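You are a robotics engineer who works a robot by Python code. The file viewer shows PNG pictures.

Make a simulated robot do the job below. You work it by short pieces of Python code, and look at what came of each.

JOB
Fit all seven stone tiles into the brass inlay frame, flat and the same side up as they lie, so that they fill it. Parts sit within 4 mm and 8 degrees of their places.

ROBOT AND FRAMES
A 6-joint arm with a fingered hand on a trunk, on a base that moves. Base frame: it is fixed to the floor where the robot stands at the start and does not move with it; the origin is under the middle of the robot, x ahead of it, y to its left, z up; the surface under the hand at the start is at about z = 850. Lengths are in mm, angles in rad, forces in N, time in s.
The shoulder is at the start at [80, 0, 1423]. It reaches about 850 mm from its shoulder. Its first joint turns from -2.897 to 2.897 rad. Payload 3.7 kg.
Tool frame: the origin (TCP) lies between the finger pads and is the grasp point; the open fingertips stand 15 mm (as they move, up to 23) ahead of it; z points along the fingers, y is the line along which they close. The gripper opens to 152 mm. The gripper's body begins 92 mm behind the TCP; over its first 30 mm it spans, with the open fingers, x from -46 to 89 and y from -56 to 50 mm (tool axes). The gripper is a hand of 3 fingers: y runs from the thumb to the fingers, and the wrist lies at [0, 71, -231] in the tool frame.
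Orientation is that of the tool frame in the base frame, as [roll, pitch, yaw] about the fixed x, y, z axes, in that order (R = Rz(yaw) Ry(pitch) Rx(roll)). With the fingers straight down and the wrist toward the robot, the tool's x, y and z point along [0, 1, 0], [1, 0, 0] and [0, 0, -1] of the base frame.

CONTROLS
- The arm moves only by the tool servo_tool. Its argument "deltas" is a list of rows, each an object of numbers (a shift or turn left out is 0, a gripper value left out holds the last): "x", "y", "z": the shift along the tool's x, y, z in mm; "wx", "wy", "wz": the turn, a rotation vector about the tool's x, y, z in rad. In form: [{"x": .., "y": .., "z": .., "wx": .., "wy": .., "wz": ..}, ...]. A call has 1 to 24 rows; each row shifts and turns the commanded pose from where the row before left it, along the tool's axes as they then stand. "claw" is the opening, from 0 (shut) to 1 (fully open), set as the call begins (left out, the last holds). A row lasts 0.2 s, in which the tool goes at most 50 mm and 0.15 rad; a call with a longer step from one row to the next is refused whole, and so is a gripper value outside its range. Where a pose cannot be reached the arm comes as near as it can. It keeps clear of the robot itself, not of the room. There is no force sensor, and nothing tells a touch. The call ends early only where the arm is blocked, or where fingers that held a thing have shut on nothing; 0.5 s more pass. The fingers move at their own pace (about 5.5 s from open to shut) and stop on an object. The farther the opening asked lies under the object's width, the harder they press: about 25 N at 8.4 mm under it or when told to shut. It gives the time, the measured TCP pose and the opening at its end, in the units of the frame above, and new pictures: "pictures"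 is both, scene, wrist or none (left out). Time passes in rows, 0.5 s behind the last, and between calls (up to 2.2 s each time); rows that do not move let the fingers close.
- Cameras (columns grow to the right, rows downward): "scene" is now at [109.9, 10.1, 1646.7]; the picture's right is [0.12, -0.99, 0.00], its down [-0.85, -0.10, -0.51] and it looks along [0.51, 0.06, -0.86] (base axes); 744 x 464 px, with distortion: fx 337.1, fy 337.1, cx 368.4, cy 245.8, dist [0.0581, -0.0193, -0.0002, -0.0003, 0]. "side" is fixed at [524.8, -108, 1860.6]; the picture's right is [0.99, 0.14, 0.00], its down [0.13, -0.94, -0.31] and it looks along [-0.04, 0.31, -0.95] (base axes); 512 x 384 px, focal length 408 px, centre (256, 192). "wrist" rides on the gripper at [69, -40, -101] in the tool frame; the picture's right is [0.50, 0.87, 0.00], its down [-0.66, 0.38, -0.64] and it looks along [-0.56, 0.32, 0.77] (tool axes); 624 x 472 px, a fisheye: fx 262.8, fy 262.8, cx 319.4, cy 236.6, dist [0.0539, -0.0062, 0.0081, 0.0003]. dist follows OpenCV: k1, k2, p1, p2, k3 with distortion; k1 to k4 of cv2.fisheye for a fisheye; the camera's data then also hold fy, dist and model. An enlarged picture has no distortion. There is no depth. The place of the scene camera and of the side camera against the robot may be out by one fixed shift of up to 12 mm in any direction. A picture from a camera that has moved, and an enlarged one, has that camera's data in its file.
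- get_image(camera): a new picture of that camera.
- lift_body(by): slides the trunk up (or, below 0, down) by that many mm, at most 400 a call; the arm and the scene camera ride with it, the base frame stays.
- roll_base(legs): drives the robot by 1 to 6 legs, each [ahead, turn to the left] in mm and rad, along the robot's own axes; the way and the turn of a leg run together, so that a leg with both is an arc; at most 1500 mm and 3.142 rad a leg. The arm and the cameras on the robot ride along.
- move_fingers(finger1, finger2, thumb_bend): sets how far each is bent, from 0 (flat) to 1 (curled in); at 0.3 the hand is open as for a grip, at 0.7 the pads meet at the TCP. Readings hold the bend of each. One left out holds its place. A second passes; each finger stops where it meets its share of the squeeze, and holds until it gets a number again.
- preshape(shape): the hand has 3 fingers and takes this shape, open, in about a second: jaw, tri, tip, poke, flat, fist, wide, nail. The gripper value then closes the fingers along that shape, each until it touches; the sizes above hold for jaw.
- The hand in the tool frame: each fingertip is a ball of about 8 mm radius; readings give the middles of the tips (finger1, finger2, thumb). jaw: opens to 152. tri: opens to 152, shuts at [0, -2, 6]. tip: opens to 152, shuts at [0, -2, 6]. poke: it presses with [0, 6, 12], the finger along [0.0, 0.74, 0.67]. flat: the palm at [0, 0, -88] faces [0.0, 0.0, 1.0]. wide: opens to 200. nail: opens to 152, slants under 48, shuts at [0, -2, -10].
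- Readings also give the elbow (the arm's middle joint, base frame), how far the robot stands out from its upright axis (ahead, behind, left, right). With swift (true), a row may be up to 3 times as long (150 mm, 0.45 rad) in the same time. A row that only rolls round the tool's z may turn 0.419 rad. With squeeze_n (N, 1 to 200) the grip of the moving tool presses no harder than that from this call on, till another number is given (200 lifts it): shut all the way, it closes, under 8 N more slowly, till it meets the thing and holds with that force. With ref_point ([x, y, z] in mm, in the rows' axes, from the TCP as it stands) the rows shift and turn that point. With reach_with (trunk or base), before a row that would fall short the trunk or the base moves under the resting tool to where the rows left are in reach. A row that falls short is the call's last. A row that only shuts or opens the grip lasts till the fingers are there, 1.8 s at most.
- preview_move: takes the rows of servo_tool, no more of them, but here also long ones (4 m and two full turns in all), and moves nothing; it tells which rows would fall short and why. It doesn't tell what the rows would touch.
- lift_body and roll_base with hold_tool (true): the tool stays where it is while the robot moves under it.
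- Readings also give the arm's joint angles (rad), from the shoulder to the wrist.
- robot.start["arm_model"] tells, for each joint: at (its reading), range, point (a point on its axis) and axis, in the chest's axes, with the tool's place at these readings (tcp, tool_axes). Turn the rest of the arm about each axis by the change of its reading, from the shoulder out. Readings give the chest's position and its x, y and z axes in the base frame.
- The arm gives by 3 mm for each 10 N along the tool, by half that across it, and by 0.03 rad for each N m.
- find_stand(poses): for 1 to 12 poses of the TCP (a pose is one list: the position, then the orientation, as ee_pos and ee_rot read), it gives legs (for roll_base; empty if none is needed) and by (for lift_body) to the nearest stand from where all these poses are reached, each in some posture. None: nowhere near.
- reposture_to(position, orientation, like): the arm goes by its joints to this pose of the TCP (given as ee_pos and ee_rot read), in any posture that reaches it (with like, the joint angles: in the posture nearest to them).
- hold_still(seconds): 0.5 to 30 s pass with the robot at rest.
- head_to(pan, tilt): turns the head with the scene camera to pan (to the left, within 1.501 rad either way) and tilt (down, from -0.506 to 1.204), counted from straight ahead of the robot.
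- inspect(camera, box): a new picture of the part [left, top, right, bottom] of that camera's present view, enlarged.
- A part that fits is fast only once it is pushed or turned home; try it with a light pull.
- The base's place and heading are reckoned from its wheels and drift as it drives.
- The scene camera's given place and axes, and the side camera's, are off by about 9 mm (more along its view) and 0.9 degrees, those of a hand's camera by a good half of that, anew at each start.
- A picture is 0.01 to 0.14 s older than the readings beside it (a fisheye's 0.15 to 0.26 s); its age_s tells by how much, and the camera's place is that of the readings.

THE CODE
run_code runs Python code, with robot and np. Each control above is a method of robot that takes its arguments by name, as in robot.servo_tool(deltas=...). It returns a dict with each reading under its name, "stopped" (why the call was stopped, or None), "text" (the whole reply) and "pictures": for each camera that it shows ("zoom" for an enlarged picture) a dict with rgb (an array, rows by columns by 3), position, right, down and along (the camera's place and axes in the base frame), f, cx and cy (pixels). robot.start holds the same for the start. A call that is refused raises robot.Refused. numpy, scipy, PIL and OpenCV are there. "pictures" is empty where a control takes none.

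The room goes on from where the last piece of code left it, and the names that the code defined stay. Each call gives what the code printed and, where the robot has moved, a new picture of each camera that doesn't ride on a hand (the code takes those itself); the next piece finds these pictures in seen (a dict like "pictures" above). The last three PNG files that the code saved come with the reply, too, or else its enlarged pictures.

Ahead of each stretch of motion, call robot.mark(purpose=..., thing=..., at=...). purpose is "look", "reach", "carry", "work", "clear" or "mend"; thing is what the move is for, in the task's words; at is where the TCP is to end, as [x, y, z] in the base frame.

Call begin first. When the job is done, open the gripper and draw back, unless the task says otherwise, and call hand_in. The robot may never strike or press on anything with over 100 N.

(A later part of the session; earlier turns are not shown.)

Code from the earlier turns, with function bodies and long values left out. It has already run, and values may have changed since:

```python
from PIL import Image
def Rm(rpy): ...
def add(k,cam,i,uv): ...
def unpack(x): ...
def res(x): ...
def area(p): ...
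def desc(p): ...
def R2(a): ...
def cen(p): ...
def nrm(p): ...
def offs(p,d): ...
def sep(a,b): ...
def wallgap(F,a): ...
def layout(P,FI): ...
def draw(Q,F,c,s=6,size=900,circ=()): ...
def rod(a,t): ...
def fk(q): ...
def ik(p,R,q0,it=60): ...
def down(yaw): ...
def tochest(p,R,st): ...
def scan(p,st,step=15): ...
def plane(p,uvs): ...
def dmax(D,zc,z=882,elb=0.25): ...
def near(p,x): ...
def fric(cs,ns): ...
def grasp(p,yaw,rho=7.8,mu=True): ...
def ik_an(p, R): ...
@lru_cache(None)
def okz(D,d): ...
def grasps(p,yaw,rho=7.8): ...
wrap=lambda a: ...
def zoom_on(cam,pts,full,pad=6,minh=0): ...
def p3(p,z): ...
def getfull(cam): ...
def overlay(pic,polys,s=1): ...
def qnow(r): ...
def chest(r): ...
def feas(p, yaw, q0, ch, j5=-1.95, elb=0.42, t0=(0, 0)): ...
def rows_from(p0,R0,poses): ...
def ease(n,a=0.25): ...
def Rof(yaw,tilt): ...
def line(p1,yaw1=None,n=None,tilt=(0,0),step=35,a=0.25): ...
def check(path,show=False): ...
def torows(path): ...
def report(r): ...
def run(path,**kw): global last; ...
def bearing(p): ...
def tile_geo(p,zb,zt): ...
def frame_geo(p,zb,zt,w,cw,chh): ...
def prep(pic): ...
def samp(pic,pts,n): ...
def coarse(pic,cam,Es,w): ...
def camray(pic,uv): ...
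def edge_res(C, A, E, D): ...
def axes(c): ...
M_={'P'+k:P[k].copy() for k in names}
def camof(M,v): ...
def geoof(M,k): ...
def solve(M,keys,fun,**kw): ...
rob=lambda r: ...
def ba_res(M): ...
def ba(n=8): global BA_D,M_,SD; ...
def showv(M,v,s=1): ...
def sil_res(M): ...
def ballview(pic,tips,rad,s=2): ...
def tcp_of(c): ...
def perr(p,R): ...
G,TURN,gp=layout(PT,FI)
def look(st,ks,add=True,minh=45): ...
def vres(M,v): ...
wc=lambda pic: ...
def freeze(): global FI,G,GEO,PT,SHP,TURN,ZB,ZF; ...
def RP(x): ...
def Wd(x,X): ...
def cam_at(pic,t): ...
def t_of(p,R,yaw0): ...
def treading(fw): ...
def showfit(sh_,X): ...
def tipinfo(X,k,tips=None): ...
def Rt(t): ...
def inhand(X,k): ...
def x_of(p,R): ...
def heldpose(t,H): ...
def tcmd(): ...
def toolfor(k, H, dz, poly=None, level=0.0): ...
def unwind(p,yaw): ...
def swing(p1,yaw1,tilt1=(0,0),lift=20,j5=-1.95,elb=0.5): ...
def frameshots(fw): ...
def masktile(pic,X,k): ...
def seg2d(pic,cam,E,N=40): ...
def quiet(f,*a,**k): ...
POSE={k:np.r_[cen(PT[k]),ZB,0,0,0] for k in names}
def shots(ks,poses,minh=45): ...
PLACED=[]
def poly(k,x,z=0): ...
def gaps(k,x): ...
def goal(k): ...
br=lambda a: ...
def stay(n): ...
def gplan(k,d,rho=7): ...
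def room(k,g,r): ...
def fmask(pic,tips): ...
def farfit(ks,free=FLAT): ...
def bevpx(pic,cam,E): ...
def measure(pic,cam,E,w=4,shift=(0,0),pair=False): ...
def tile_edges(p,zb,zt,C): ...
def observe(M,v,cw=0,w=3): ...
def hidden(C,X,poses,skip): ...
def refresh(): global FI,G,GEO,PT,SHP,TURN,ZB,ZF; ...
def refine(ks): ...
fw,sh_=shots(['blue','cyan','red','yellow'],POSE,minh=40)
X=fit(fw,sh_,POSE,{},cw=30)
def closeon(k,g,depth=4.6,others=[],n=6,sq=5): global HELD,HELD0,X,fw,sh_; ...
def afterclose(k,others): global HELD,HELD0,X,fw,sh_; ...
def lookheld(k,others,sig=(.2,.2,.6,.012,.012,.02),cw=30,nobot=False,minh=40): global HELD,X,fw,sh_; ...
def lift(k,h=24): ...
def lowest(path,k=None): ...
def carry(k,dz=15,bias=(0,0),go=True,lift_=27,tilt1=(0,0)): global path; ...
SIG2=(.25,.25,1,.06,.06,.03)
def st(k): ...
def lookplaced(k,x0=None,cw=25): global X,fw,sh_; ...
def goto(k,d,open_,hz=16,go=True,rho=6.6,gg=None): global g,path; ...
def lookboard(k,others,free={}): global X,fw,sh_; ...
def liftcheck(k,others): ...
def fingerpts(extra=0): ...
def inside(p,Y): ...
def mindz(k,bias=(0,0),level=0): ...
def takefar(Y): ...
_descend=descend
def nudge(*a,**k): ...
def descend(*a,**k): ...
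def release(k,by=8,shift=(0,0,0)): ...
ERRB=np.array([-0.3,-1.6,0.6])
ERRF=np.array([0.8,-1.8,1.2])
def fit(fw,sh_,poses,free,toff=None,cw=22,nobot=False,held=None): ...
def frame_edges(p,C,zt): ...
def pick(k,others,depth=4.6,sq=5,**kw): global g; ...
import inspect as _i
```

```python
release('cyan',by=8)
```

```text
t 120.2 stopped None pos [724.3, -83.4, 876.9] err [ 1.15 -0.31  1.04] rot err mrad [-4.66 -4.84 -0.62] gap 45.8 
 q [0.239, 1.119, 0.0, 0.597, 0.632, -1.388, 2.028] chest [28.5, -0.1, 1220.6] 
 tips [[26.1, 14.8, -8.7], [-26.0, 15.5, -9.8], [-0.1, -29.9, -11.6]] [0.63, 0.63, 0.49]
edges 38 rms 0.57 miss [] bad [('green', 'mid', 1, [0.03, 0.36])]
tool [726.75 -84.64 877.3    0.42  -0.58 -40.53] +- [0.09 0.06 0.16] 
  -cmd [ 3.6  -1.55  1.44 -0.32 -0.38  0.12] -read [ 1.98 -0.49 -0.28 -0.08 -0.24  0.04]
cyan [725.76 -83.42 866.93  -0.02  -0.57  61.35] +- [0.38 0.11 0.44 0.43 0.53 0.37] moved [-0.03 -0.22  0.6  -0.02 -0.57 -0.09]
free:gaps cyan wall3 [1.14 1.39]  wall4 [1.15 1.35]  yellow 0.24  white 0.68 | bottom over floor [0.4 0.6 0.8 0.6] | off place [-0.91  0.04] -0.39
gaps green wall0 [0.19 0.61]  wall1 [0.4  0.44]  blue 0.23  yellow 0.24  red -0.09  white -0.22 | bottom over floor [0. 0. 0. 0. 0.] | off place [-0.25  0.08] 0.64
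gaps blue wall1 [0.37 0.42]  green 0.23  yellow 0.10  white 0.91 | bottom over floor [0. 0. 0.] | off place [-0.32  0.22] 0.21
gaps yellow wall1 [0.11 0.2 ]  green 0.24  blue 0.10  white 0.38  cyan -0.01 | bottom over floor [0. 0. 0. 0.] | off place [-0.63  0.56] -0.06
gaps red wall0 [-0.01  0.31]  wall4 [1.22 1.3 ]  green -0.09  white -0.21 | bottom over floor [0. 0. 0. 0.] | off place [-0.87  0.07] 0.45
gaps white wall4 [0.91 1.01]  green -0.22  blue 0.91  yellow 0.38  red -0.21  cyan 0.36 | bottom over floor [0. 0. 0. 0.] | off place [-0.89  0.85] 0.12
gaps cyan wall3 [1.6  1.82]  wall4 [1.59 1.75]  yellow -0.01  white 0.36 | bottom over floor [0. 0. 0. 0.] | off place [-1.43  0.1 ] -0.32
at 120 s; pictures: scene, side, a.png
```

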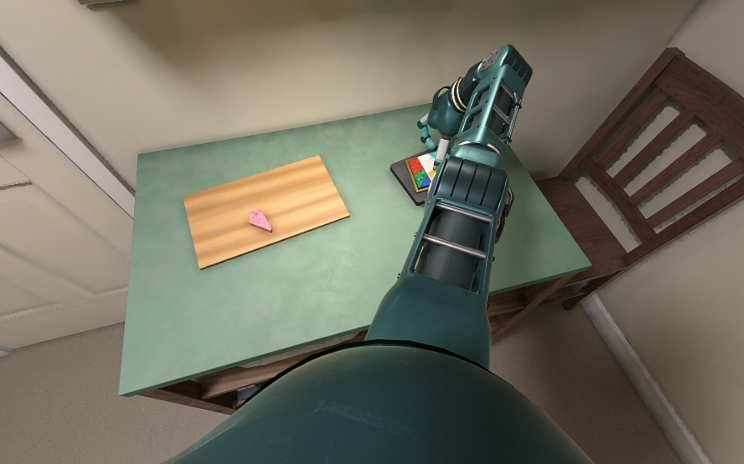

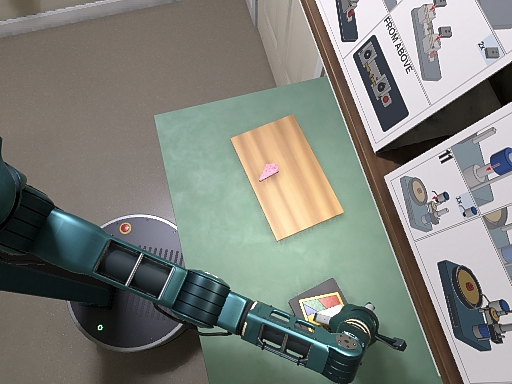

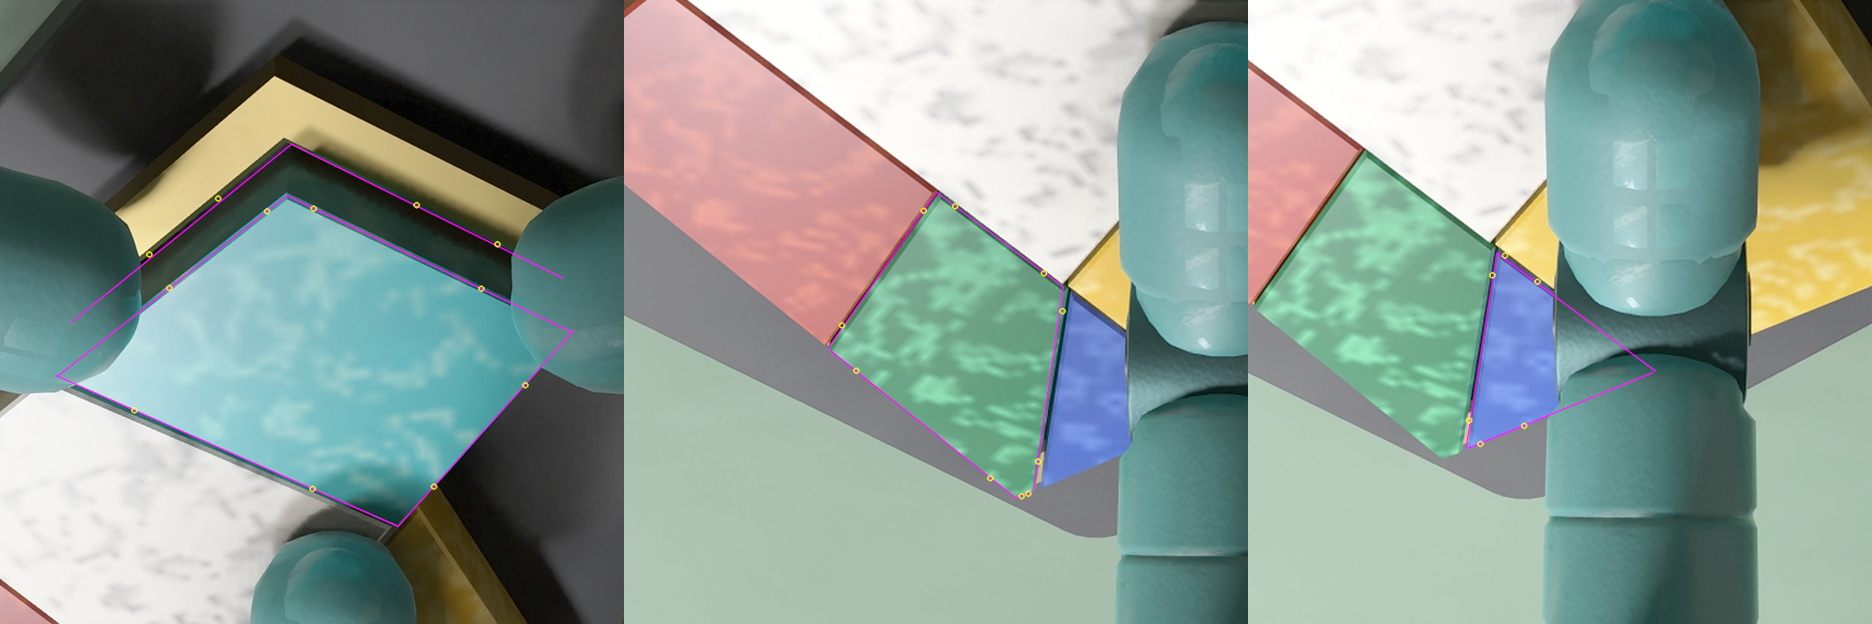

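```python
print(ERRB,ERRF,PLACED)
print(G['pink'],poly('pink',POSE['pink']),np.degrees(TURN['pink']))
for d in range(20,76,5):
    try:
        g_=gplan('pink',d,rho=6.6);print(d,{a:g_[a] for a in('c','r','edges','corner','off','mu')})
    except Exception as e: print(d,e)
goto('pink',40,42,go=False)
```

```text
[-0.3 -1.6  0.6] [ 0.8 -1.8  1.2] ['green', 'blue', 'yellow', 'red', 'white', 'cyan']
[[ 727.15 -109.71]
 [ 705.84  -90.89]
 [ 659.2  -105.75]
 [ 661.49 -110.24]
 [ 712.83 -127.86]] [[520.22 304.45]
 [492.85 296.76]
 [480.01 249.53]
 [485.03 249.01]
 [527.69 282.57]] -57.12687022716223
20 {'c': array([509.24, 290.13]), 'r': np.float64(24.571095344354397), 'edges': [3, 1, 0], 'corner': array([15.34,  6.55, -4.51]), 'off': array([ 12.96, -10.44,   7.37]), 'mu': 0.076171875}
25 {'c': array([508.51, 289.85]), 'r': np.float64(24.412820948904393), 'edges': [3, 1, 0], 'corner': array([13.95,  9.06, -2.18]), 'off': array([  7.96, -15.44,  26.17]), 'mu': 0.1435546875}
30 {'c': array([507.17, 288.62]), 'r': np.float64(24.0729127897219), 'edges': [3, 1, 0], 'corner': array([13.64, 12.51,  1.23]), 'off': array([  2.96, -20.44,  40.46]), 'mu': 0.19921875}
35 {'c': array([505.64, 287.08]), 'r': np.float64(23.793624105252935), 'edges': [3, 1, 0], 'corner': array([13.69, 16.2 ,  4.93]), 'off': array([ -2.04, -25.44,  35.46]), 'mu': 0.0908203125}
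40 {'c': array([504.14, 285.57]), 'r': np.float64(23.699037027493226), 'edges': [3, 1, 0], 'corner': array([13.75, 19.84,  8.57]), 'off': array([ -7.04, -30.44,  30.46]), 'mu': 0.0029296875}
45 {'c': array([502.64, 284.06]), 'r': np.float64(23.785504278216163), 'edges': [3, 1, 0], 'corner': array([13.81, 23.48, 12.22]), 'off': array([-12.04, -35.44,  25.46]), 'mu': 0.1201171875}
50 {'c': array([501.11, 282.53]), 'r': np.float64(24.05635865166428), 'edges': [3, 1, 0], 'corner': array([13.87, 21.77, 12.52]), 'off': array([-17.04, -40.44,  20.46]), 'mu': 0.2490234375}
55 {'c': array([499.54, 280.95]), 'r': np.float64(24.5222313983913), 'edges': [3, 1, 0], 'corner': array([13.93, 17.97,  8.7 ]), 'off': array([-22.04, -45.44,  15.46]), 'mu': 0.3779296875}
60 {'c': array([497.89, 279.29]), 'r': np.float64(25.202095521343804), 'edges': [3, 1, 0], 'corner': array([13.99, 13.98,  4.71]), 'off': array([-27.04, -50.44,  10.46]), 'mu': 0.515625}
65 {'c': array([496.14, 277.53]), 'r': np.float64(26.125230613644327), 'edges': [3, 1, 0], 'corner': array([14.06,  9.73,  0.45]), 'off': array([-32.04, -55.44,   5.46]), 'mu': 0.662109375}
70 {'c': array([488.07, 264.14]), 'r': np.float64(20.812959224960068), 'edges': [3, 1, 1], 'corner': array([24.28, -1.89, 14.79]), 'off': array([-37.04, -43.78,  59.56]), 'mu': 0.5595703125}
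75 {'c': array([486.71, 259.14]), 'r': np.float64(18.19859946810427), 'edges': [3, 2, 1], 'corner': array([19.77, -4.46, 23.09]), 'off': array([-42.04,  -8.62,  54.56]), 'mu': 0.57421875}
{'c': array([504.14, 285.57]), 'r': np.float64(23.699037027493226), 'edges': [3, 1, 0], 'corner': array([13.75, 19.84,  8.57]), 'off': array([ -7.04, -30.44,  30.46]), 'mu': 0.0029296875}
room at r=29: [(np.float64(320.9), 'green'), (np.float64(351.3), 'green'), (np.float64(371.3), 'green')] own [np.float64(12.1), np.float64(11.3), np.float64(11.3)]
rows 13
min [  -0.52    0.61    0.61    0.48   -1.79    2.04    0.    960.37 1108.59  878.86    0.  ] 
max [   0.24    1.12    1.72    0.63   -1.4     2.59    0.04 1102.57 1132.02  901.2     0.76]
lowest [877. 884. 887. 895. 899. 899. 899. 899. 899. 899. 898. 897. 893. 885. 882.]
every row is in reach
at 120 s; pictures: scene, side
```

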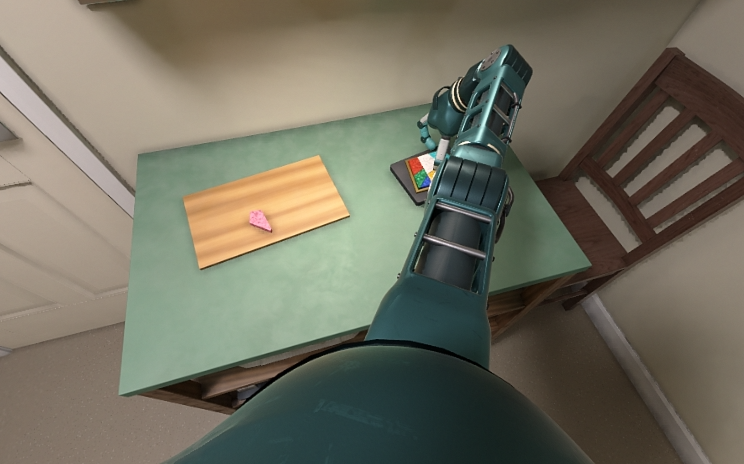

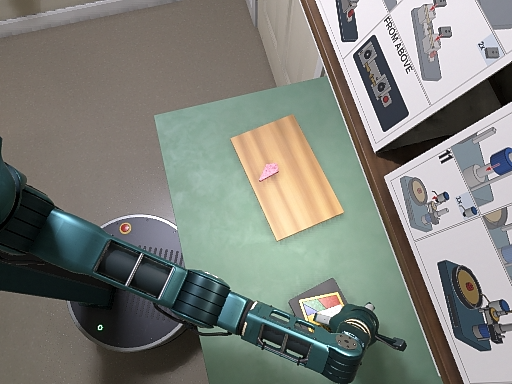

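```python
if goto('pink',40,44):
    TOFF=np.array([-0.3,-0.4,0,0,0,0])
    lookboard('pink',[])
    Y,im=farfit(PLACED,np.array([.4,.4,.3,.001,.001,.01]))
    Image.fromarray(im).save('b.png')
```

```text
{'c': array([504.14, 285.57]), 'r': np.float64(23.699037027493226), 'edges': [3, 1, 0], 'corner': array([13.75, 19.84,  8.57]), 'off': array([ -7.04, -30.44,  30.46]), 'mu': 0.0029296875}
room at r=30: [(np.float64(320.0), 'green'), (np.float64(351.5), 'green'), (np.float64(372.1), 'green')] own [np.float64(13.1), np.float64(12.2), np.float64(12.2)]
rows 13
min [  -0.52    0.61    0.61    0.48   -1.79    2.04    0.    960.37 1108.59  878.86    0.  ] 
max [   0.24    1.12    1.72    0.63   -1.4     2.59    0.04 1102.57 1132.02  901.2     0.76]
lowest [877. 884. 887. 895. 899. 899. 899. 899. 899. 899. 898. 897. 893. 885. 882.]
every row is in reach
t 123.6 stopped None pos [505.3, 286.0, 884.3] err [ 0.86 -1.17  0.41] rot err mrad [ 2.25 -1.63 -3.21] gap 43.9 
 q [-0.52, 0.606, 0.0, 1.724, 0.485, -1.768, 2.587] chest [28.5, 0.0, 1220.6] 
 tips [[26.0, 15.1, -9.8], [-27.0, 15.7, -9.9], [0.0, -30.5, -10.4]] [0.63, 0.63, 0.5]
edges 7 rms 0.15 miss [] bad []
tool [507.22 284.52 886.56   0.1   -0.02 -14.86] +- [0.17 0.08 0.27] 
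  -cmd [ 2.79 -2.65  2.67  0.1  -0.02 -0.09] -read [ 1.75 -0.71  0.95 -0.    0.01 -0.03]
TCP under top -18.07 centre off [ 3.09 -1.05]
gaps green wall0 [0.13 0.35]  wall1 [0.12 0.17]  blue 0.22  yellow 0.31  red 0.18  white -0.09 | bottom over floor [-0.2 -0.2 -0.2 -0.2 -0.2] | off place [-0.62  0.06] 0.34
gaps blue wall1 [0.33 0.36]  green 0.50  yellow -0.24  white 1.11 | bottom over floor [-0.2 -0.2 -0.2] | off place [-0.21 -0.13] 0.15
gaps yellow wall1 [-0.04  0.02]  green 0.27  blue -0.01  white 0.49  cyan 0.07 | bottom over floor [-0.  -0.1 -0.1 -0.1] | off place [-0.83  0.6 ] -0.03
gaps red wall0 [0.14 0.34]  wall4 [0.83 0.85]  green 0.23  white -0.33 | bottom over floor [-0.2 -0.2 -0.2 -0.2] | off place [-0.41  0.13] 0.3
gaps white wall4 [0.95 1.  ]  green -0.32  blue 0.95  yellow 0.42  red -0.27  cyan 0.44 | bottom over floor [0.1 0.1 0.1 0.1] | off place [-0.93  0.88] 0.03
gaps cyan wall3 [1.56 1.8 ]  wall4 [1.57 1.75]  yellow -0.01  white 0.38 | bottom over floor [0.1 0.1 0.1 0.1] | off place [-1.42  0.07] -0.35
at 124 s; pictures: scene, side, a.png
```

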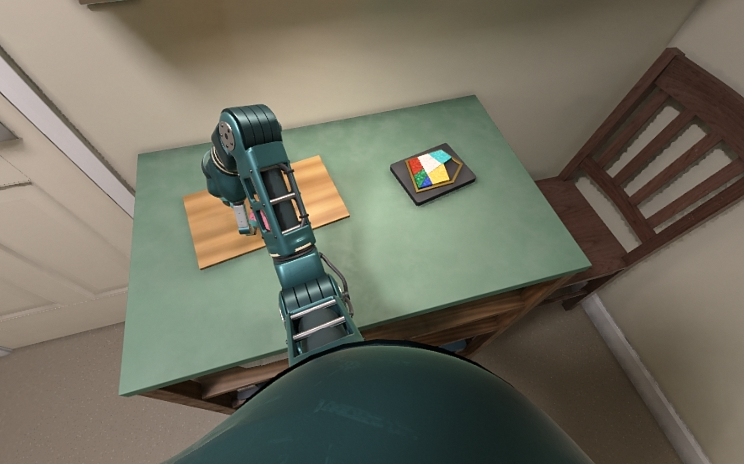

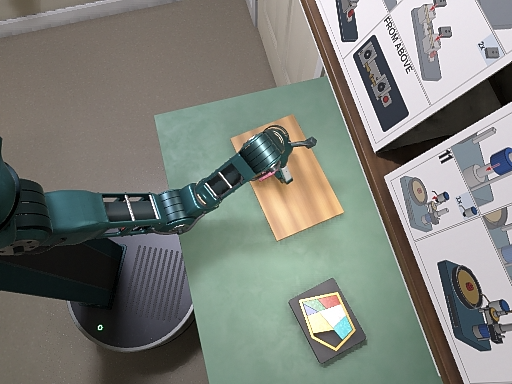

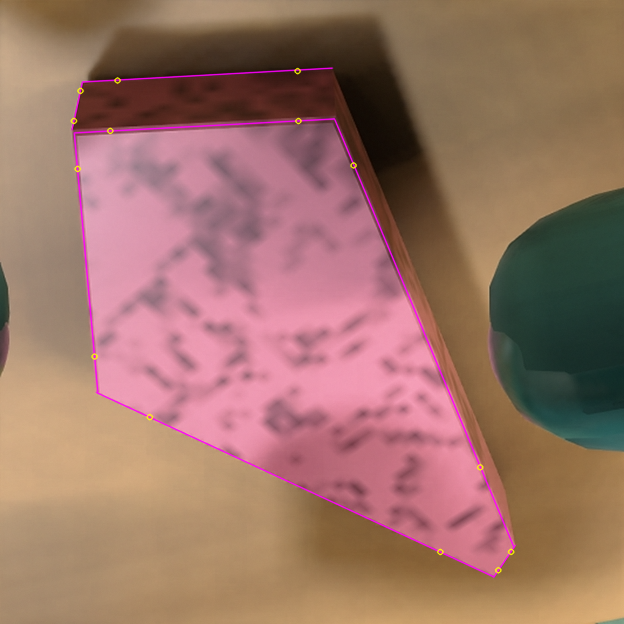

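```python
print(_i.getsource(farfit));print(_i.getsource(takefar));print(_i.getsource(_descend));print(type(im),getattr(im,'shape',None))
Image.fromarray(np.array(im)).save('far6.png')
gaps('pink',np.r_[cen(G['pink']),ZF,0,0,TURN['pink']])
```

```text
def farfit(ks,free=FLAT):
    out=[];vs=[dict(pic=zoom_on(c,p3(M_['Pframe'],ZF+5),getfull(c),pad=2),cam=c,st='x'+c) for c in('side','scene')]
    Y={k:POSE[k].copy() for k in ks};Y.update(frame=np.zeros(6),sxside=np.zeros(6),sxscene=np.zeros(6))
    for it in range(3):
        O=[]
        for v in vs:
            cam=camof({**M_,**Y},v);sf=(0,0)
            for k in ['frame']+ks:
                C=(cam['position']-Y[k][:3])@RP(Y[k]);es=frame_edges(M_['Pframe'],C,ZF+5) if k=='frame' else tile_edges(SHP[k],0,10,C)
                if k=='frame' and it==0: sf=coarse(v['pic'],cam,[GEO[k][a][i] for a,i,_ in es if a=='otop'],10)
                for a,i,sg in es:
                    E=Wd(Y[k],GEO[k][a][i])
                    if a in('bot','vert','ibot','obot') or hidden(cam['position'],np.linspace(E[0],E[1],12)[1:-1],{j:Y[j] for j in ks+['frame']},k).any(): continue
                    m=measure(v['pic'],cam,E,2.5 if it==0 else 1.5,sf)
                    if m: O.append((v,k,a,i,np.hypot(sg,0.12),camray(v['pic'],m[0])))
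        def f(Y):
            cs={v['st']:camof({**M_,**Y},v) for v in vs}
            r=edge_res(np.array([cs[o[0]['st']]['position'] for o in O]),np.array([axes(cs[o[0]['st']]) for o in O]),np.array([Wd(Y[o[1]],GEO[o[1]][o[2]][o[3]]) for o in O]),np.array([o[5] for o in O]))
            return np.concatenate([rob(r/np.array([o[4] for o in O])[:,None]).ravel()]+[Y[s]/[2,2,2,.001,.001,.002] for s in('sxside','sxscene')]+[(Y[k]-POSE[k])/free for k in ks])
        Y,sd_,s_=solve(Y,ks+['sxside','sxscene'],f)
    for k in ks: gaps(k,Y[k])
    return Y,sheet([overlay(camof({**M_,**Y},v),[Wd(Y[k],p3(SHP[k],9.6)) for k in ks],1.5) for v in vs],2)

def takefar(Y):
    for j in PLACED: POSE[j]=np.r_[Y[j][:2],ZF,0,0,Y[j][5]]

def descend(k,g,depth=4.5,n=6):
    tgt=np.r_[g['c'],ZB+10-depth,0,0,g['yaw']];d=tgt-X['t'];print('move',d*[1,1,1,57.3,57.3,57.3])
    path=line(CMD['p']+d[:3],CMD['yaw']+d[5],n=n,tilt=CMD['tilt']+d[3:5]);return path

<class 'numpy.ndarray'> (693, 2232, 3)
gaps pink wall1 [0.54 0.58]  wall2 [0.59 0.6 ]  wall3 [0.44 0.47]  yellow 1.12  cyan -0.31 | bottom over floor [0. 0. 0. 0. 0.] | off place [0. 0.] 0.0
at 124 s; pictures: none, as the robot has not moved
```

```python
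Image.fromarray(im[:,:1116]).save('b.png');Image.fromarray(im[:,1116:]).save('c.png')
z=zoom_on('side',p3(M_['Pframe'],ZF+5),getfull('side'),pad=2);Image.fromarray(z['rgb']).resize((z['rgb'].shape[1]*2,z['rgb'].shape[0]*2),Image.LANCZOS).save('d.png')
```

```text
at 124 s; pictures: b.png, c.png, d.png
```

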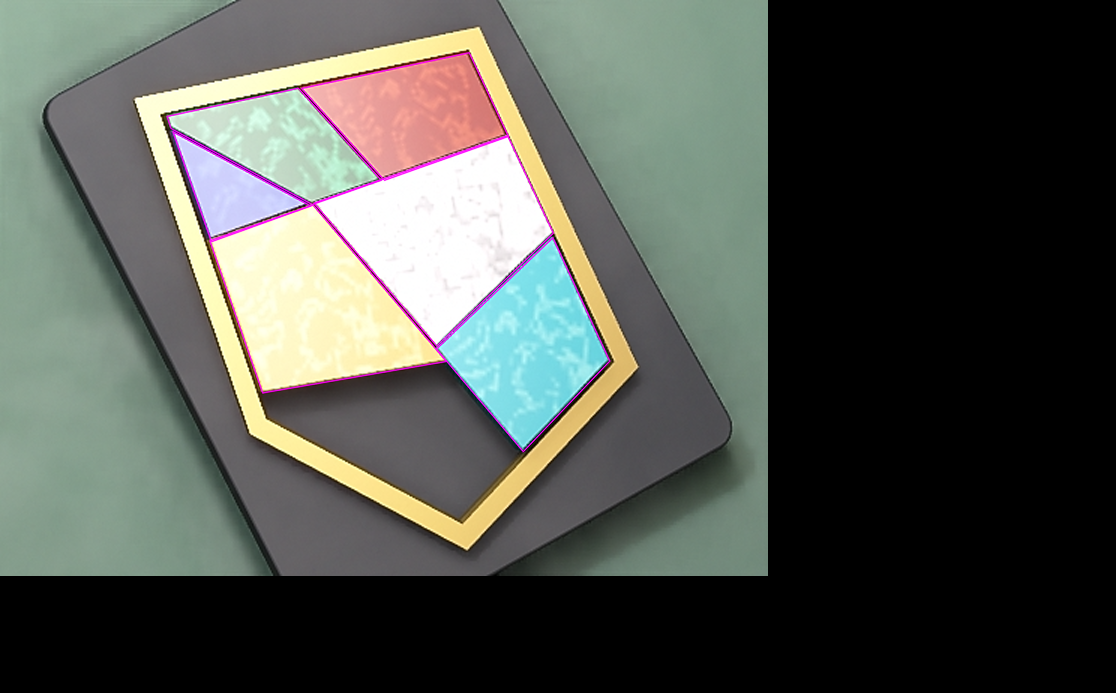

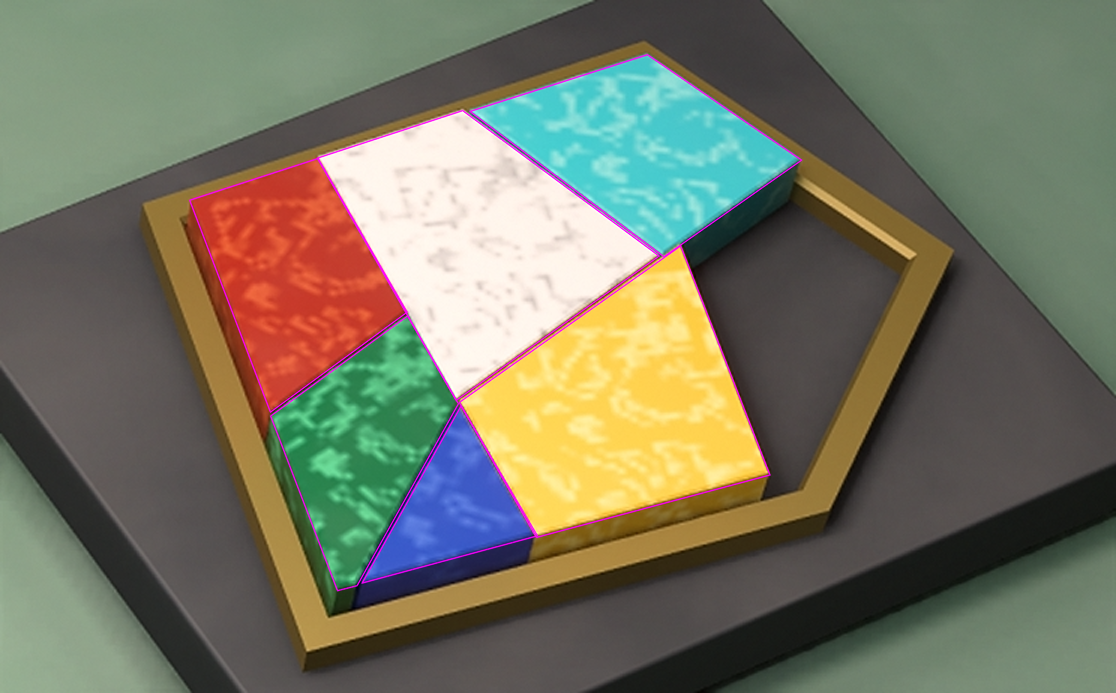

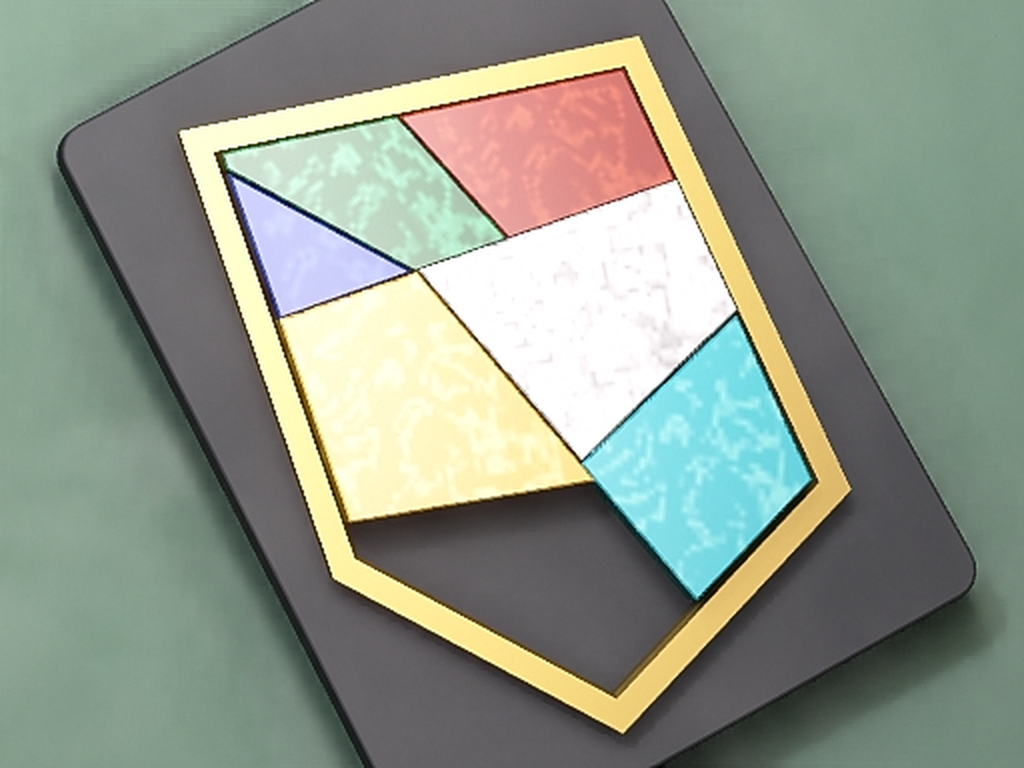

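```python
takefar(Y)
TOFF=np.array([1.5,-0.7,0.3,0,0,0])
lookboard('pink',[])
pick('pink',[],depth=5.0)
```

```text
edges 7 rms 0.14 miss [] bad []
tool [507.25 284.52 886.61   0.11  -0.03 -14.87] +- [0.17 0.08 0.27] 
  -cmd [ 2.81 -2.65  2.71  0.11 -0.03 -0.1 ] -read [ 1.78 -0.71  0.99  0.01  0.01 -0.04]
TCP under top -18.11 centre off [ 3.11 -1.05]
move [ -3.11   1.05 -23.11  -0.11   0.03   0.1 ]
t 125.0 stopped None pos [502.5, 287.1, 860.5] err [ 1.18 -1.12 -0.28] rot err mrad [-4.07 -1.01  6.08] gap 43.9 
 q [-0.527, 0.567, 0.0, 1.696, 0.476, -1.716, 2.553] chest [28.5, 0.2, 1220.6] 
 tips [[26.0, 15.1, -9.8], [-27.0, 15.7, -9.9], [0.0, -30.5, -10.4]] [0.63, 0.63, 0.5]
edges 7 rms 0.46 miss [] bad []
tool [501.96 286.34 861.49  -0.24   0.02 -14.65] +- [0.2  0.08 0.24] 
  -cmd [ 0.64 -1.88  0.71 -0.14 -0.01  0.03] -read [-0.99 -2.09 -1.34  0.15 -0.04 -0.22]
TCP under top 7.0 centre off [-2.17  0.77]
t 126.4 stopped None pos [504.9, 285.5, 862.3] err [ 1.84 -2.11  0.52] rot err mrad [ 1.66 -3.54 -1.91] gap 30.2 
 q [-0.524, 0.569, 0.0, 1.698, 0.48, -1.716, 2.555] chest [28.4, 0.1, 1220.6] 
 tips [[21.3, 12.2, -10.1], [-19.9, 11.0, -9.0], [0.1, -24.3, -9.8]] [0.68, 0.69, 0.53]
edges 9 rms 0.15 miss [] bad []
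tool [505.24 285.89 863.27  -0.04  -0.03 -14.59] +- [1.2 1.2 0.3] 
  -cmd [ 2.17 -1.72  1.49  0.06 -0.06  0.08] -read [ 0.01 -1.   -0.04  0.03 -0.01 -0.01]
pink [505.94 280.18 858.5   -0.08   0.05   1.84] +- [1.21 1.2  0.12 0.22 0.25 0.32] moved [ 2.65  0.54  0.   -0.08  0.05  1.84]
  tip: edge 3 rho 6.82 corner 15.5 h 14.89  to top edge 8.39
  tip: edge 1 rho 7.58 corner 19.0 h 13.75  to top edge 8.46
  tip: edge 0 rho 6.87 corner 9.0 h 14.60  to top edge 8.27
TCP under top 5.223217128784995
in hand [2.11 5.34 4.78]
at 126 s; pictures: scene, side, a.png
```

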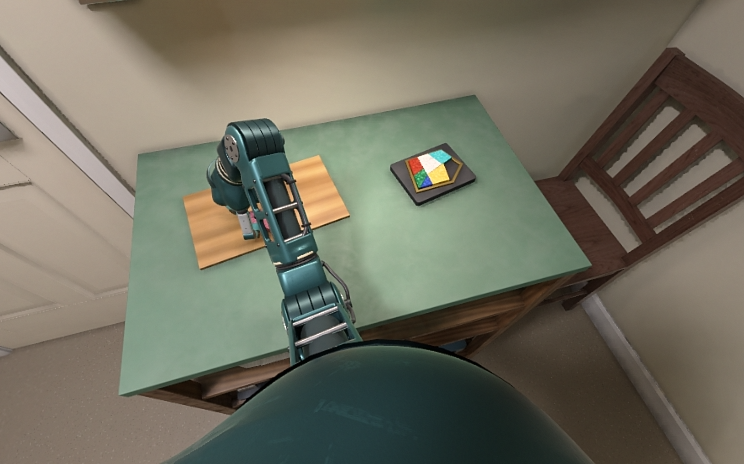

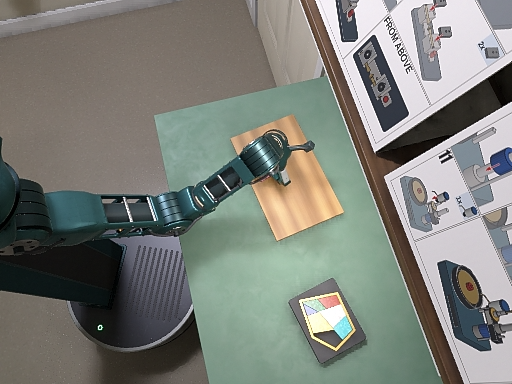

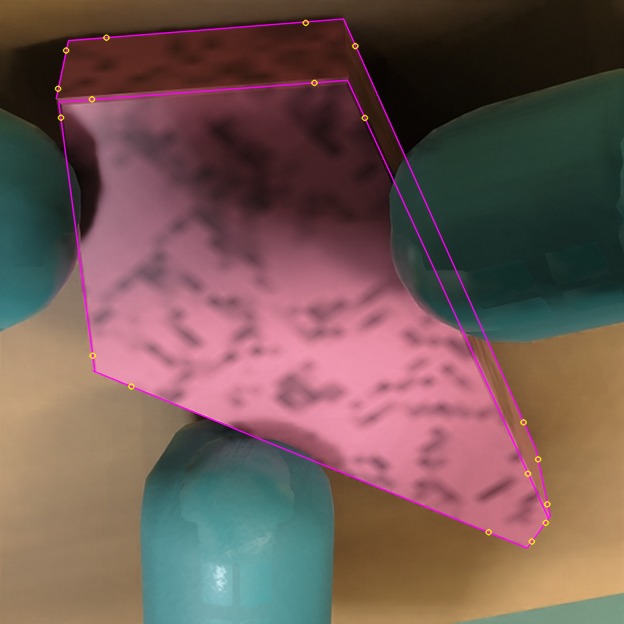

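```python
TOFF=np.array([0,-0.8,-1,0,0,0])
ok=liftcheck('pink',[]);print(ok)
if ok:
    TOFF=np.array([2,-1,-0.5,0,0,0]);ERRF=np.array([2.7,-1.9,0.9])
    if carry('pink',dz=17,bias=(-0.4,-1.2),lift_=27):
        lookheld('pink',PLACED+['frame'],sig=SIG2,cw=40); st('pink'); mindz('pink')
```

```text
t 127.6 stopped None pos [505.5, 287.8, 885.8] err [2.44 0.19 0.02] rot err mrad [-0.19 -3.05 -1.92] gap 30.6 
 q [-0.524, 0.609, 0.0, 1.726, 0.485, -1.777, 2.588] chest [28.5, 0.1, 1220.6] 
 tips [[21.3, 12.2, -10.1], [-19.9, 11.0, -9.0], [0.1, -24.3, -9.8]] [0.68, 0.69, 0.53]
edges 7 rms 0.14 miss [] bad []
tool [504.78 285.93 886.45  -0.08  -0.07 -14.69] +- [1.48 1.48 1.48] 
  -cmd [ 1.71 -1.68  0.67 -0.08 -0.07 -0.02] -read [ 0.   -0.81 -0.99 -0.   -0.   -0.  ]
pink [505.44 280.55 881.26   2.11   1.97   2.04] +- [1.49 1.48 1.5  0.36 0.46 0.33] moved [-0.03  0.32 -0.41  2.22  1.96  0.31]
in hand [2.   5.03 5.2 ] change since grip [-0.11 -0.31  0.42] [ 1.65 -2.46 -0.31]
True
rows 14
min [  -0.52    0.61    1.14    0.33   -1.81    2.59    0.    961.96 1118.23  887.63    0.  ] 
max [   0.23    0.89    1.73    0.49   -1.41    2.68    0.04 1033.51 1144.79  913.99    0.48]
lowest [882. 891. 901. 905. 906. 906. 906. 907. 907. 906. 903. 892. 883. 881.]
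depth max 618.0 xy [(506, 284), (585, 174), (659, 26), (698, -101)]
every row is in reach
t 130.9 stopped None pos [700.2, -106.1, 886.2] err [ 1.9  -1.17 -1.43] rot err mrad [ 0.93  4.   -4.87] gap 30.6 
 q [0.234, 0.897, 0.0, 1.126, 0.323, -1.403, 2.677] chest [28.7, 0.0, 1220.6] 
 tips [[21.3, 12.2, -10.1], [-18.3, 11.4, -10.1], [-0.2, -23.6, -11.5]] [0.67, 0.69, 0.53]
edges 32 rms 0.44 miss [] bad []
tool [ 701.33 -106.38  887.74    0.18    0.02  -73.61] +- [0.07 0.07 0.11] 
  -cmd [ 3.03 -1.45  0.11  0.18  0.02  0.26] -read [ 1.67 -0.35 -0.08  0.27 -0.19  0.37]
pink [ 697.01 -109.73  882.44    3.67   -0.89  -56.76] +- [0.17 0.17 0.26 0.48 0.27 0.16] moved [-0.08 -0.02 -0.25  0.79 -0.13  0.16]
in hand [2.02 5.09 5.3 ] change since grip [-0.1  -0.25  0.52] [ 1.92 -3.03 -0.42]
red shift [-0.17 -0.08] 0.21
white shift [ 0.19 -0.14] -0.07
gaps pink wall1 [-0.03  0.05]  wall2 [-0.38 -0.01]  wall3 [0.02 0.18]  yellow 1.89  cyan 0.28 | bottom over floor [16.5 17.4 15.7 15.5 15.2] | off place [-0.11 -0.78] 0.37
gaps green wall0 [0.22 0.53]  wall1 [0.15 0.2 ]  blue 0.39  yellow 0.09  red 0.34  white -0.12 | bottom over floor [0. 0. 0. 0. 0.] | off place [-0.52 -0.02] 0.47
gaps blue wall1 [0.33 0.36]  green 0.39  yellow -0.33  white 1.21 | bottom over floor [0. 0. 0.] | off place [-0.21 -0.13] 0.15
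gaps yellow wall1 [0.02 0.07]  green 0.09  blue -0.33  white 0.55  cyan -0.01 | bottom over floor [0. 0. 0. 0.] | off place [-0.77  0.61] -0.02
gaps red wall0 [0.09 0.46]  wall4 [0.97 1.07]  green 0.34  white -0.23 | bottom over floor [0. 0. 0. 0.] | off place [-0.58  0.05] 0.51
gaps white wall4 [0.87 0.89]  green -0.12  blue 1.21  yellow 0.55  red -0.23  cyan 0.36 | bottom over floor [0. 0. 0. 0.] | off place [-0.74  0.74] -0.04
gaps cyan wall3 [1.57 1.69]  wall4 [1.63 1.69]  yellow -0.01  white 0.36 | bottom over floor [0. 0. 0. 0.] | off place [-1.38  0.06] -0.14
TCP over tops 11.41
least height of the tile, by finger [-1.25  4.7   4.7 ]
at 131 s; pictures: scene, side, a.png
```

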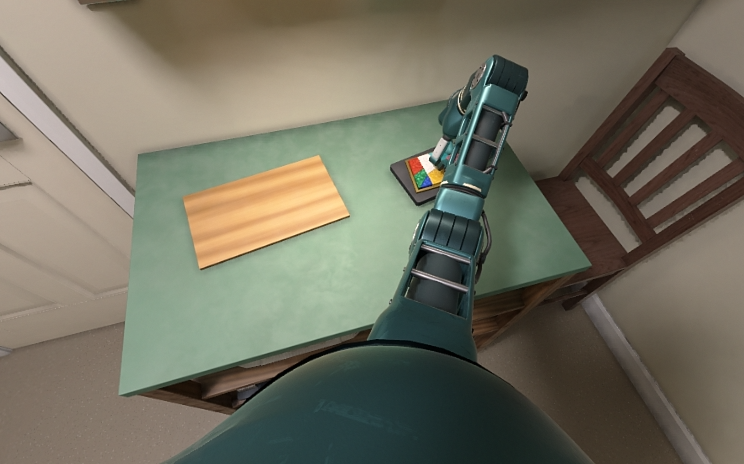

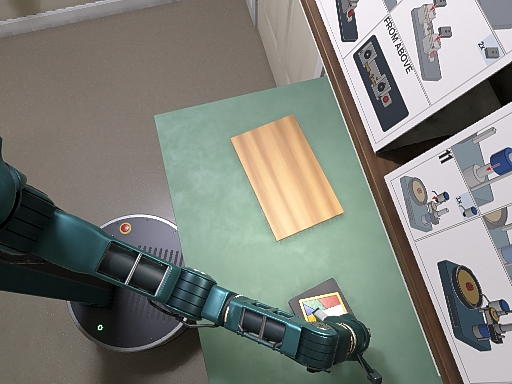

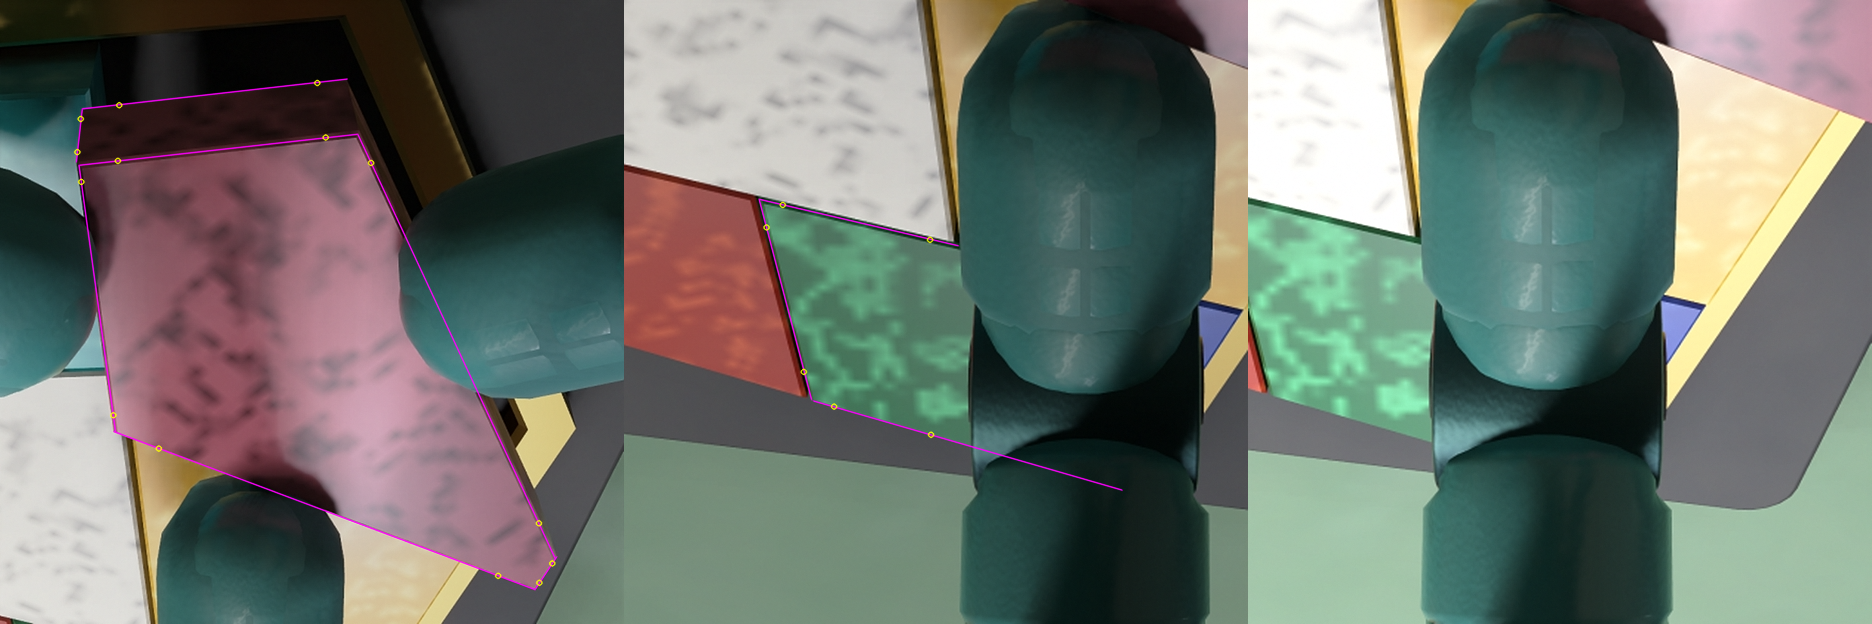

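```python
TOFF=np.array([1.7,-0.4,0,0,0,0])
run(nudge('pink',6.7,bias=(-0.8,-1.4,0),level=0.15))
lookheld('pink',PLACED+['frame'],sig=SIG2,cw=30); st('pink'); mindz('pink')
```

```text
move [-0.65 -0.59 -9.45] -0.37 [-0.55  0.13]
t 132.0 stopped None pos [699.2, -106.1, 877.9] err [ 1.55 -0.58 -0.27] rot err mrad [-3.45 -0.21  4.6 ] gap 30.6 
 q [0.232, 0.883, 0.0, 1.121, 0.318, -1.384, 2.667] chest [28.7, 0.0, 1220.6] 
 tips [[21.3, 12.2, -10.1], [-18.3, 11.4, -10.1], [-0.2, -23.6, -11.5]] [0.67, 0.69, 0.53]
edges 38 rms 0.47 miss [] bad []
tool [ 700.74 -108.39  879.34   -0.6     0.26  -73.84] +- [0.07 0.08 0.12] 
  -cmd [ 3.09 -2.87  1.17 -0.05  0.13  0.4 ] -read [ 2.46 -1.87  0.83 -0.03  0.21  0.09]
pink [ 696.35 -111.88  874.02    2.56   -0.94  -56.82] +- [0.16 0.17 0.27 0.48 0.26 0.16] moved [-0.02 -0.05 -0.13 -0.37 -0.21  0.18]
in hand [2.09 5.15 5.38] change since grip [-0.02 -0.19  0.6 ] [ 2.1  -2.62 -0.59]
green shift [-0.22  0.15] -0.16
blue shift [0.12 0.35] 0.34
red shift [-0.16  0.09] -0.15
white shift [0.   0.18] 0.19
cyan shift [0.22 0.28] -0.24
gaps pink wall1 [-1.56 -1.49]  wall2 [-2.6 -2.3]  wall3 [-0.79 -0.65]  yellow 3.87  cyan 2.64 | bottom over floor [8.2 8.6 7.2 7.  7.1] | off place [-0.78 -2.93] 0.31
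gaps green wall0 [0.03 0.24]  wall1 [0.05 0.11]  blue 0.09  yellow 0.27  red 0.38  white 0.04 | bottom over floor [0. 0. 0. 0. 0.] | off place [-0.73  0.13] 0.31
gaps blue wall1 [0.47 0.68]  green 0.09  yellow -0.09  white 0.83 | bottom over floor [0. 0. 0.] | off place [-0.09  0.22] 0.49
gaps yellow wall1 [0.09 0.17]  green 0.27  blue -0.09  white 0.56  cyan 0.19 | bottom over floor [0. 0. 0. 0.] | off place [-0.69  0.67] 0.17
gaps red wall0 [0.   0.25]  wall4 [1.09 1.13]  green 0.38  white -0.18 | bottom over floor [0. 0. 0. 0.] | off place [-0.74  0.14] 0.36
gaps white wall4 [0.73 0.85]  green 0.04  blue 0.83  yellow 0.56  red -0.18  cyan 0.31 | bottom over floor [0. 0. 0. 0.] | off place [-0.73  0.92] 0.15
gaps cyan wall3 [1.52 1.77]  wall4 [1.21 1.41]  yellow 0.19  white 0.31 | bottom over floor [0. 0. 0. 0.] | off place [-1.16  0.34] -0.39
TCP over tops 3.02
least height of the tile, by finger [-1.33  4.62  4.62]
at 132 s; pictures: scene, side, a.png
```

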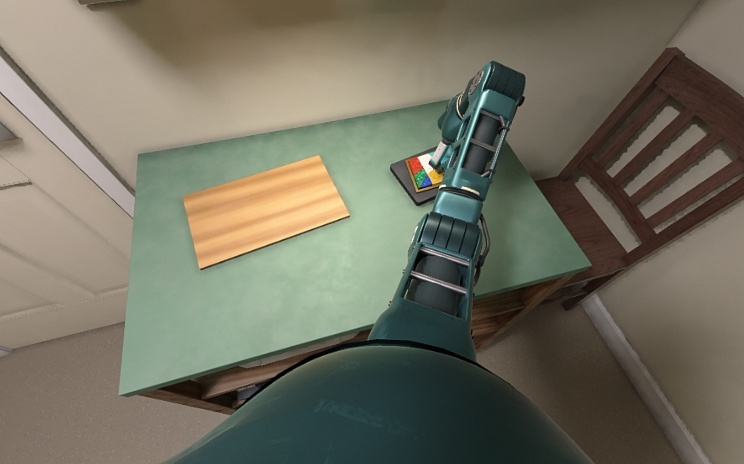

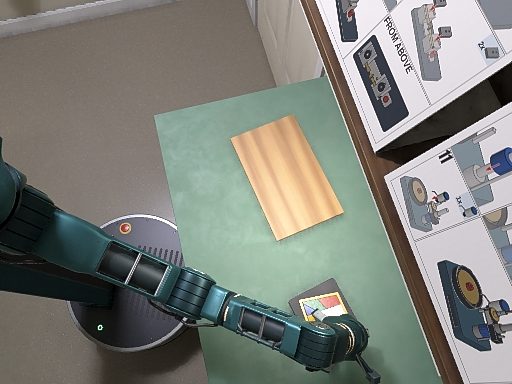

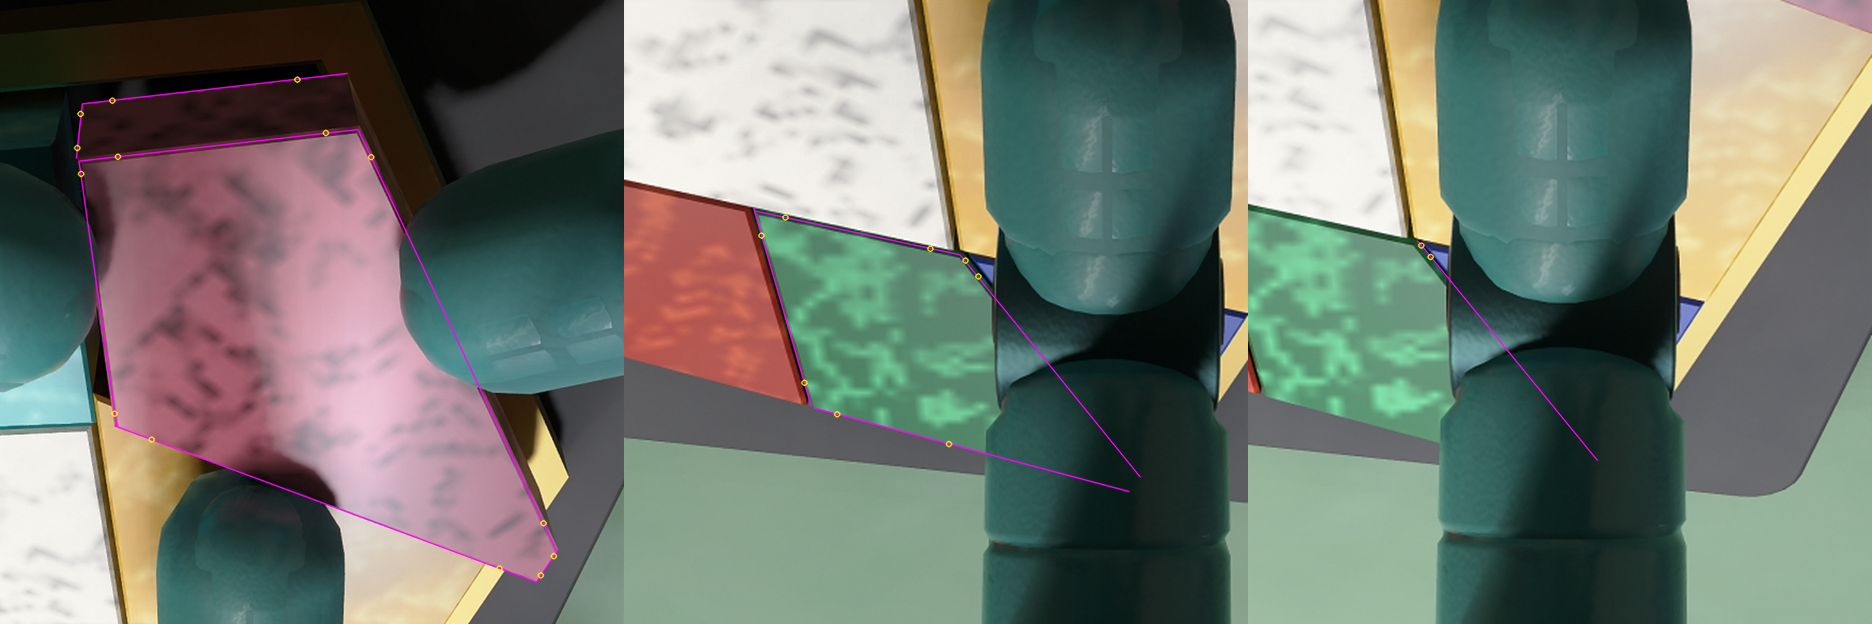

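```python
TOFF=np.array([2,-1.2,0.4,0,0,0])
run(nudge('pink',5.4,bias=(0.1,0.5,0),level=0,n=3))
lookheld('pink',PLACED+['frame'],sig=SIG2,cw=30); lookheld('pink',PLACED+['frame'],sig=SIG2,cw=30); st('pink'); mindz('pink')
```

```text
move [ 0.9   3.41 -2.29] -0.31 [-0.  0.]
t 132.9 stopped None pos [700.4, -103.8, 875.6] err [ 1.85 -1.69 -0.28] rot err mrad [ 0.68 -0.03 -0.98] gap 30.7 
 q [0.225, 0.88, 0.0, 1.119, 0.309, -1.374, 2.681] chest [28.6, -0.1, 1220.6] 
 tips [[21.3, 12.2, -10.1], [-18.3, 11.4, -10.1], [-0.2, -23.6, -11.5]] [0.67, 0.69, 0.53]
edges 36 rms 0.37 miss [] bad []
tool [ 701.43 -105.11  877.35   -0.61    0.21  -74.41] +- [0.08 0.07 0.11] 
  -cmd [ 2.88 -3.    1.47 -0.06  0.08  0.14] -read [ 0.86 -2.45  0.91 -0.09  0.06  0.09]
pink [ 697.01 -108.55  871.98    2.56   -1.07  -57.41] +- [0.17 0.17 0.27 0.51 0.28 0.17] moved [-0.01  0.01 -0.07  0.   -0.02 -0.05]
in hand [2.07 5.15 5.43] change since grip [-0.04 -0.2   0.65] [ 2.15 -2.64 -0.57]
blue shift [-0.48  0.05] -0.13
yellow shift [-0.21  0.12] 0.03
cyan shift [0.18 0.28] 0.01
edges 36 rms 0.37 miss [] bad []
tool [ 701.44 -105.1   877.36   -0.61    0.23  -74.4 ] +- [0.08 0.07 0.11] 
  -cmd [ 2.89 -2.99  1.48 -0.06  0.09  0.15] -read [ 0.87 -2.44  0.91 -0.09  0.08  0.1 ]
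pink [ 697.02 -108.54  871.99    2.56   -1.05  -57.4 ] +- [0.17 0.17 0.27 0.51 0.28 0.17] moved [-0.01  0.01 -0.01 -0.02  0.04 -0.01]
in hand [2.07 5.15 5.43] change since grip [-0.04 -0.19  0.65] [ 2.15 -2.64 -0.57]
gaps pink wall1 [0.73 0.75]  wall2 [0.87 1.12]  wall3 [0.72 0.81]  yellow 0.82  cyan 0.28 | bottom over floor [6.2 6.6 5.1 5.  5.1] | off place [-0.11  0.41] -0.27
gaps green wall0 [0.01 0.25]  wall1 [0.08 0.13]  blue 0.21  yellow 0.02  red 0.39  white -0.04 | bottom over floor [0. 0. 0. 0. 0.] | off place [-0.71  0.15] 0.37
gaps blue wall1 [0.12 0.28]  green 0.21  yellow 0.01  white 1.18 | bottom over floor [0. 0. 0.] | off place [-0.57  0.33] 0.41
gaps yellow wall1 [-0.06  0.04]  green 0.02  blue 0.01  white 0.68  cyan 0.56 | bottom over floor [0. 0. 0. 0.] | off place [-0.93  0.83] 0.21
gaps red wall0 [-0.08  0.19]  wall4 [1.04 1.1 ]  green 0.39  white -0.19 | bottom over floor [0. 0. 0. 0.] | off place [-0.74  0.22] 0.39
gaps white wall4 [0.71 0.78]  green -0.04  blue 1.18  yellow 0.68  red -0.19  cyan 0.33 | bottom over floor [0. 0. 0. 0.] | off place [-0.72  0.99] 0.06
gaps cyan wall3 [1.57 1.8 ]  wall4 [0.89 1.07]  yellow 0.56  white 0.33 | bottom over floor [0. 0. 0. 0.] | off place [-0.96  0.66] -0.35
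TCP over tops 1.04
least height of the tile, by finger [-1.38  4.57  4.57]
at 133 s; pictures: scene, side, a.png
```

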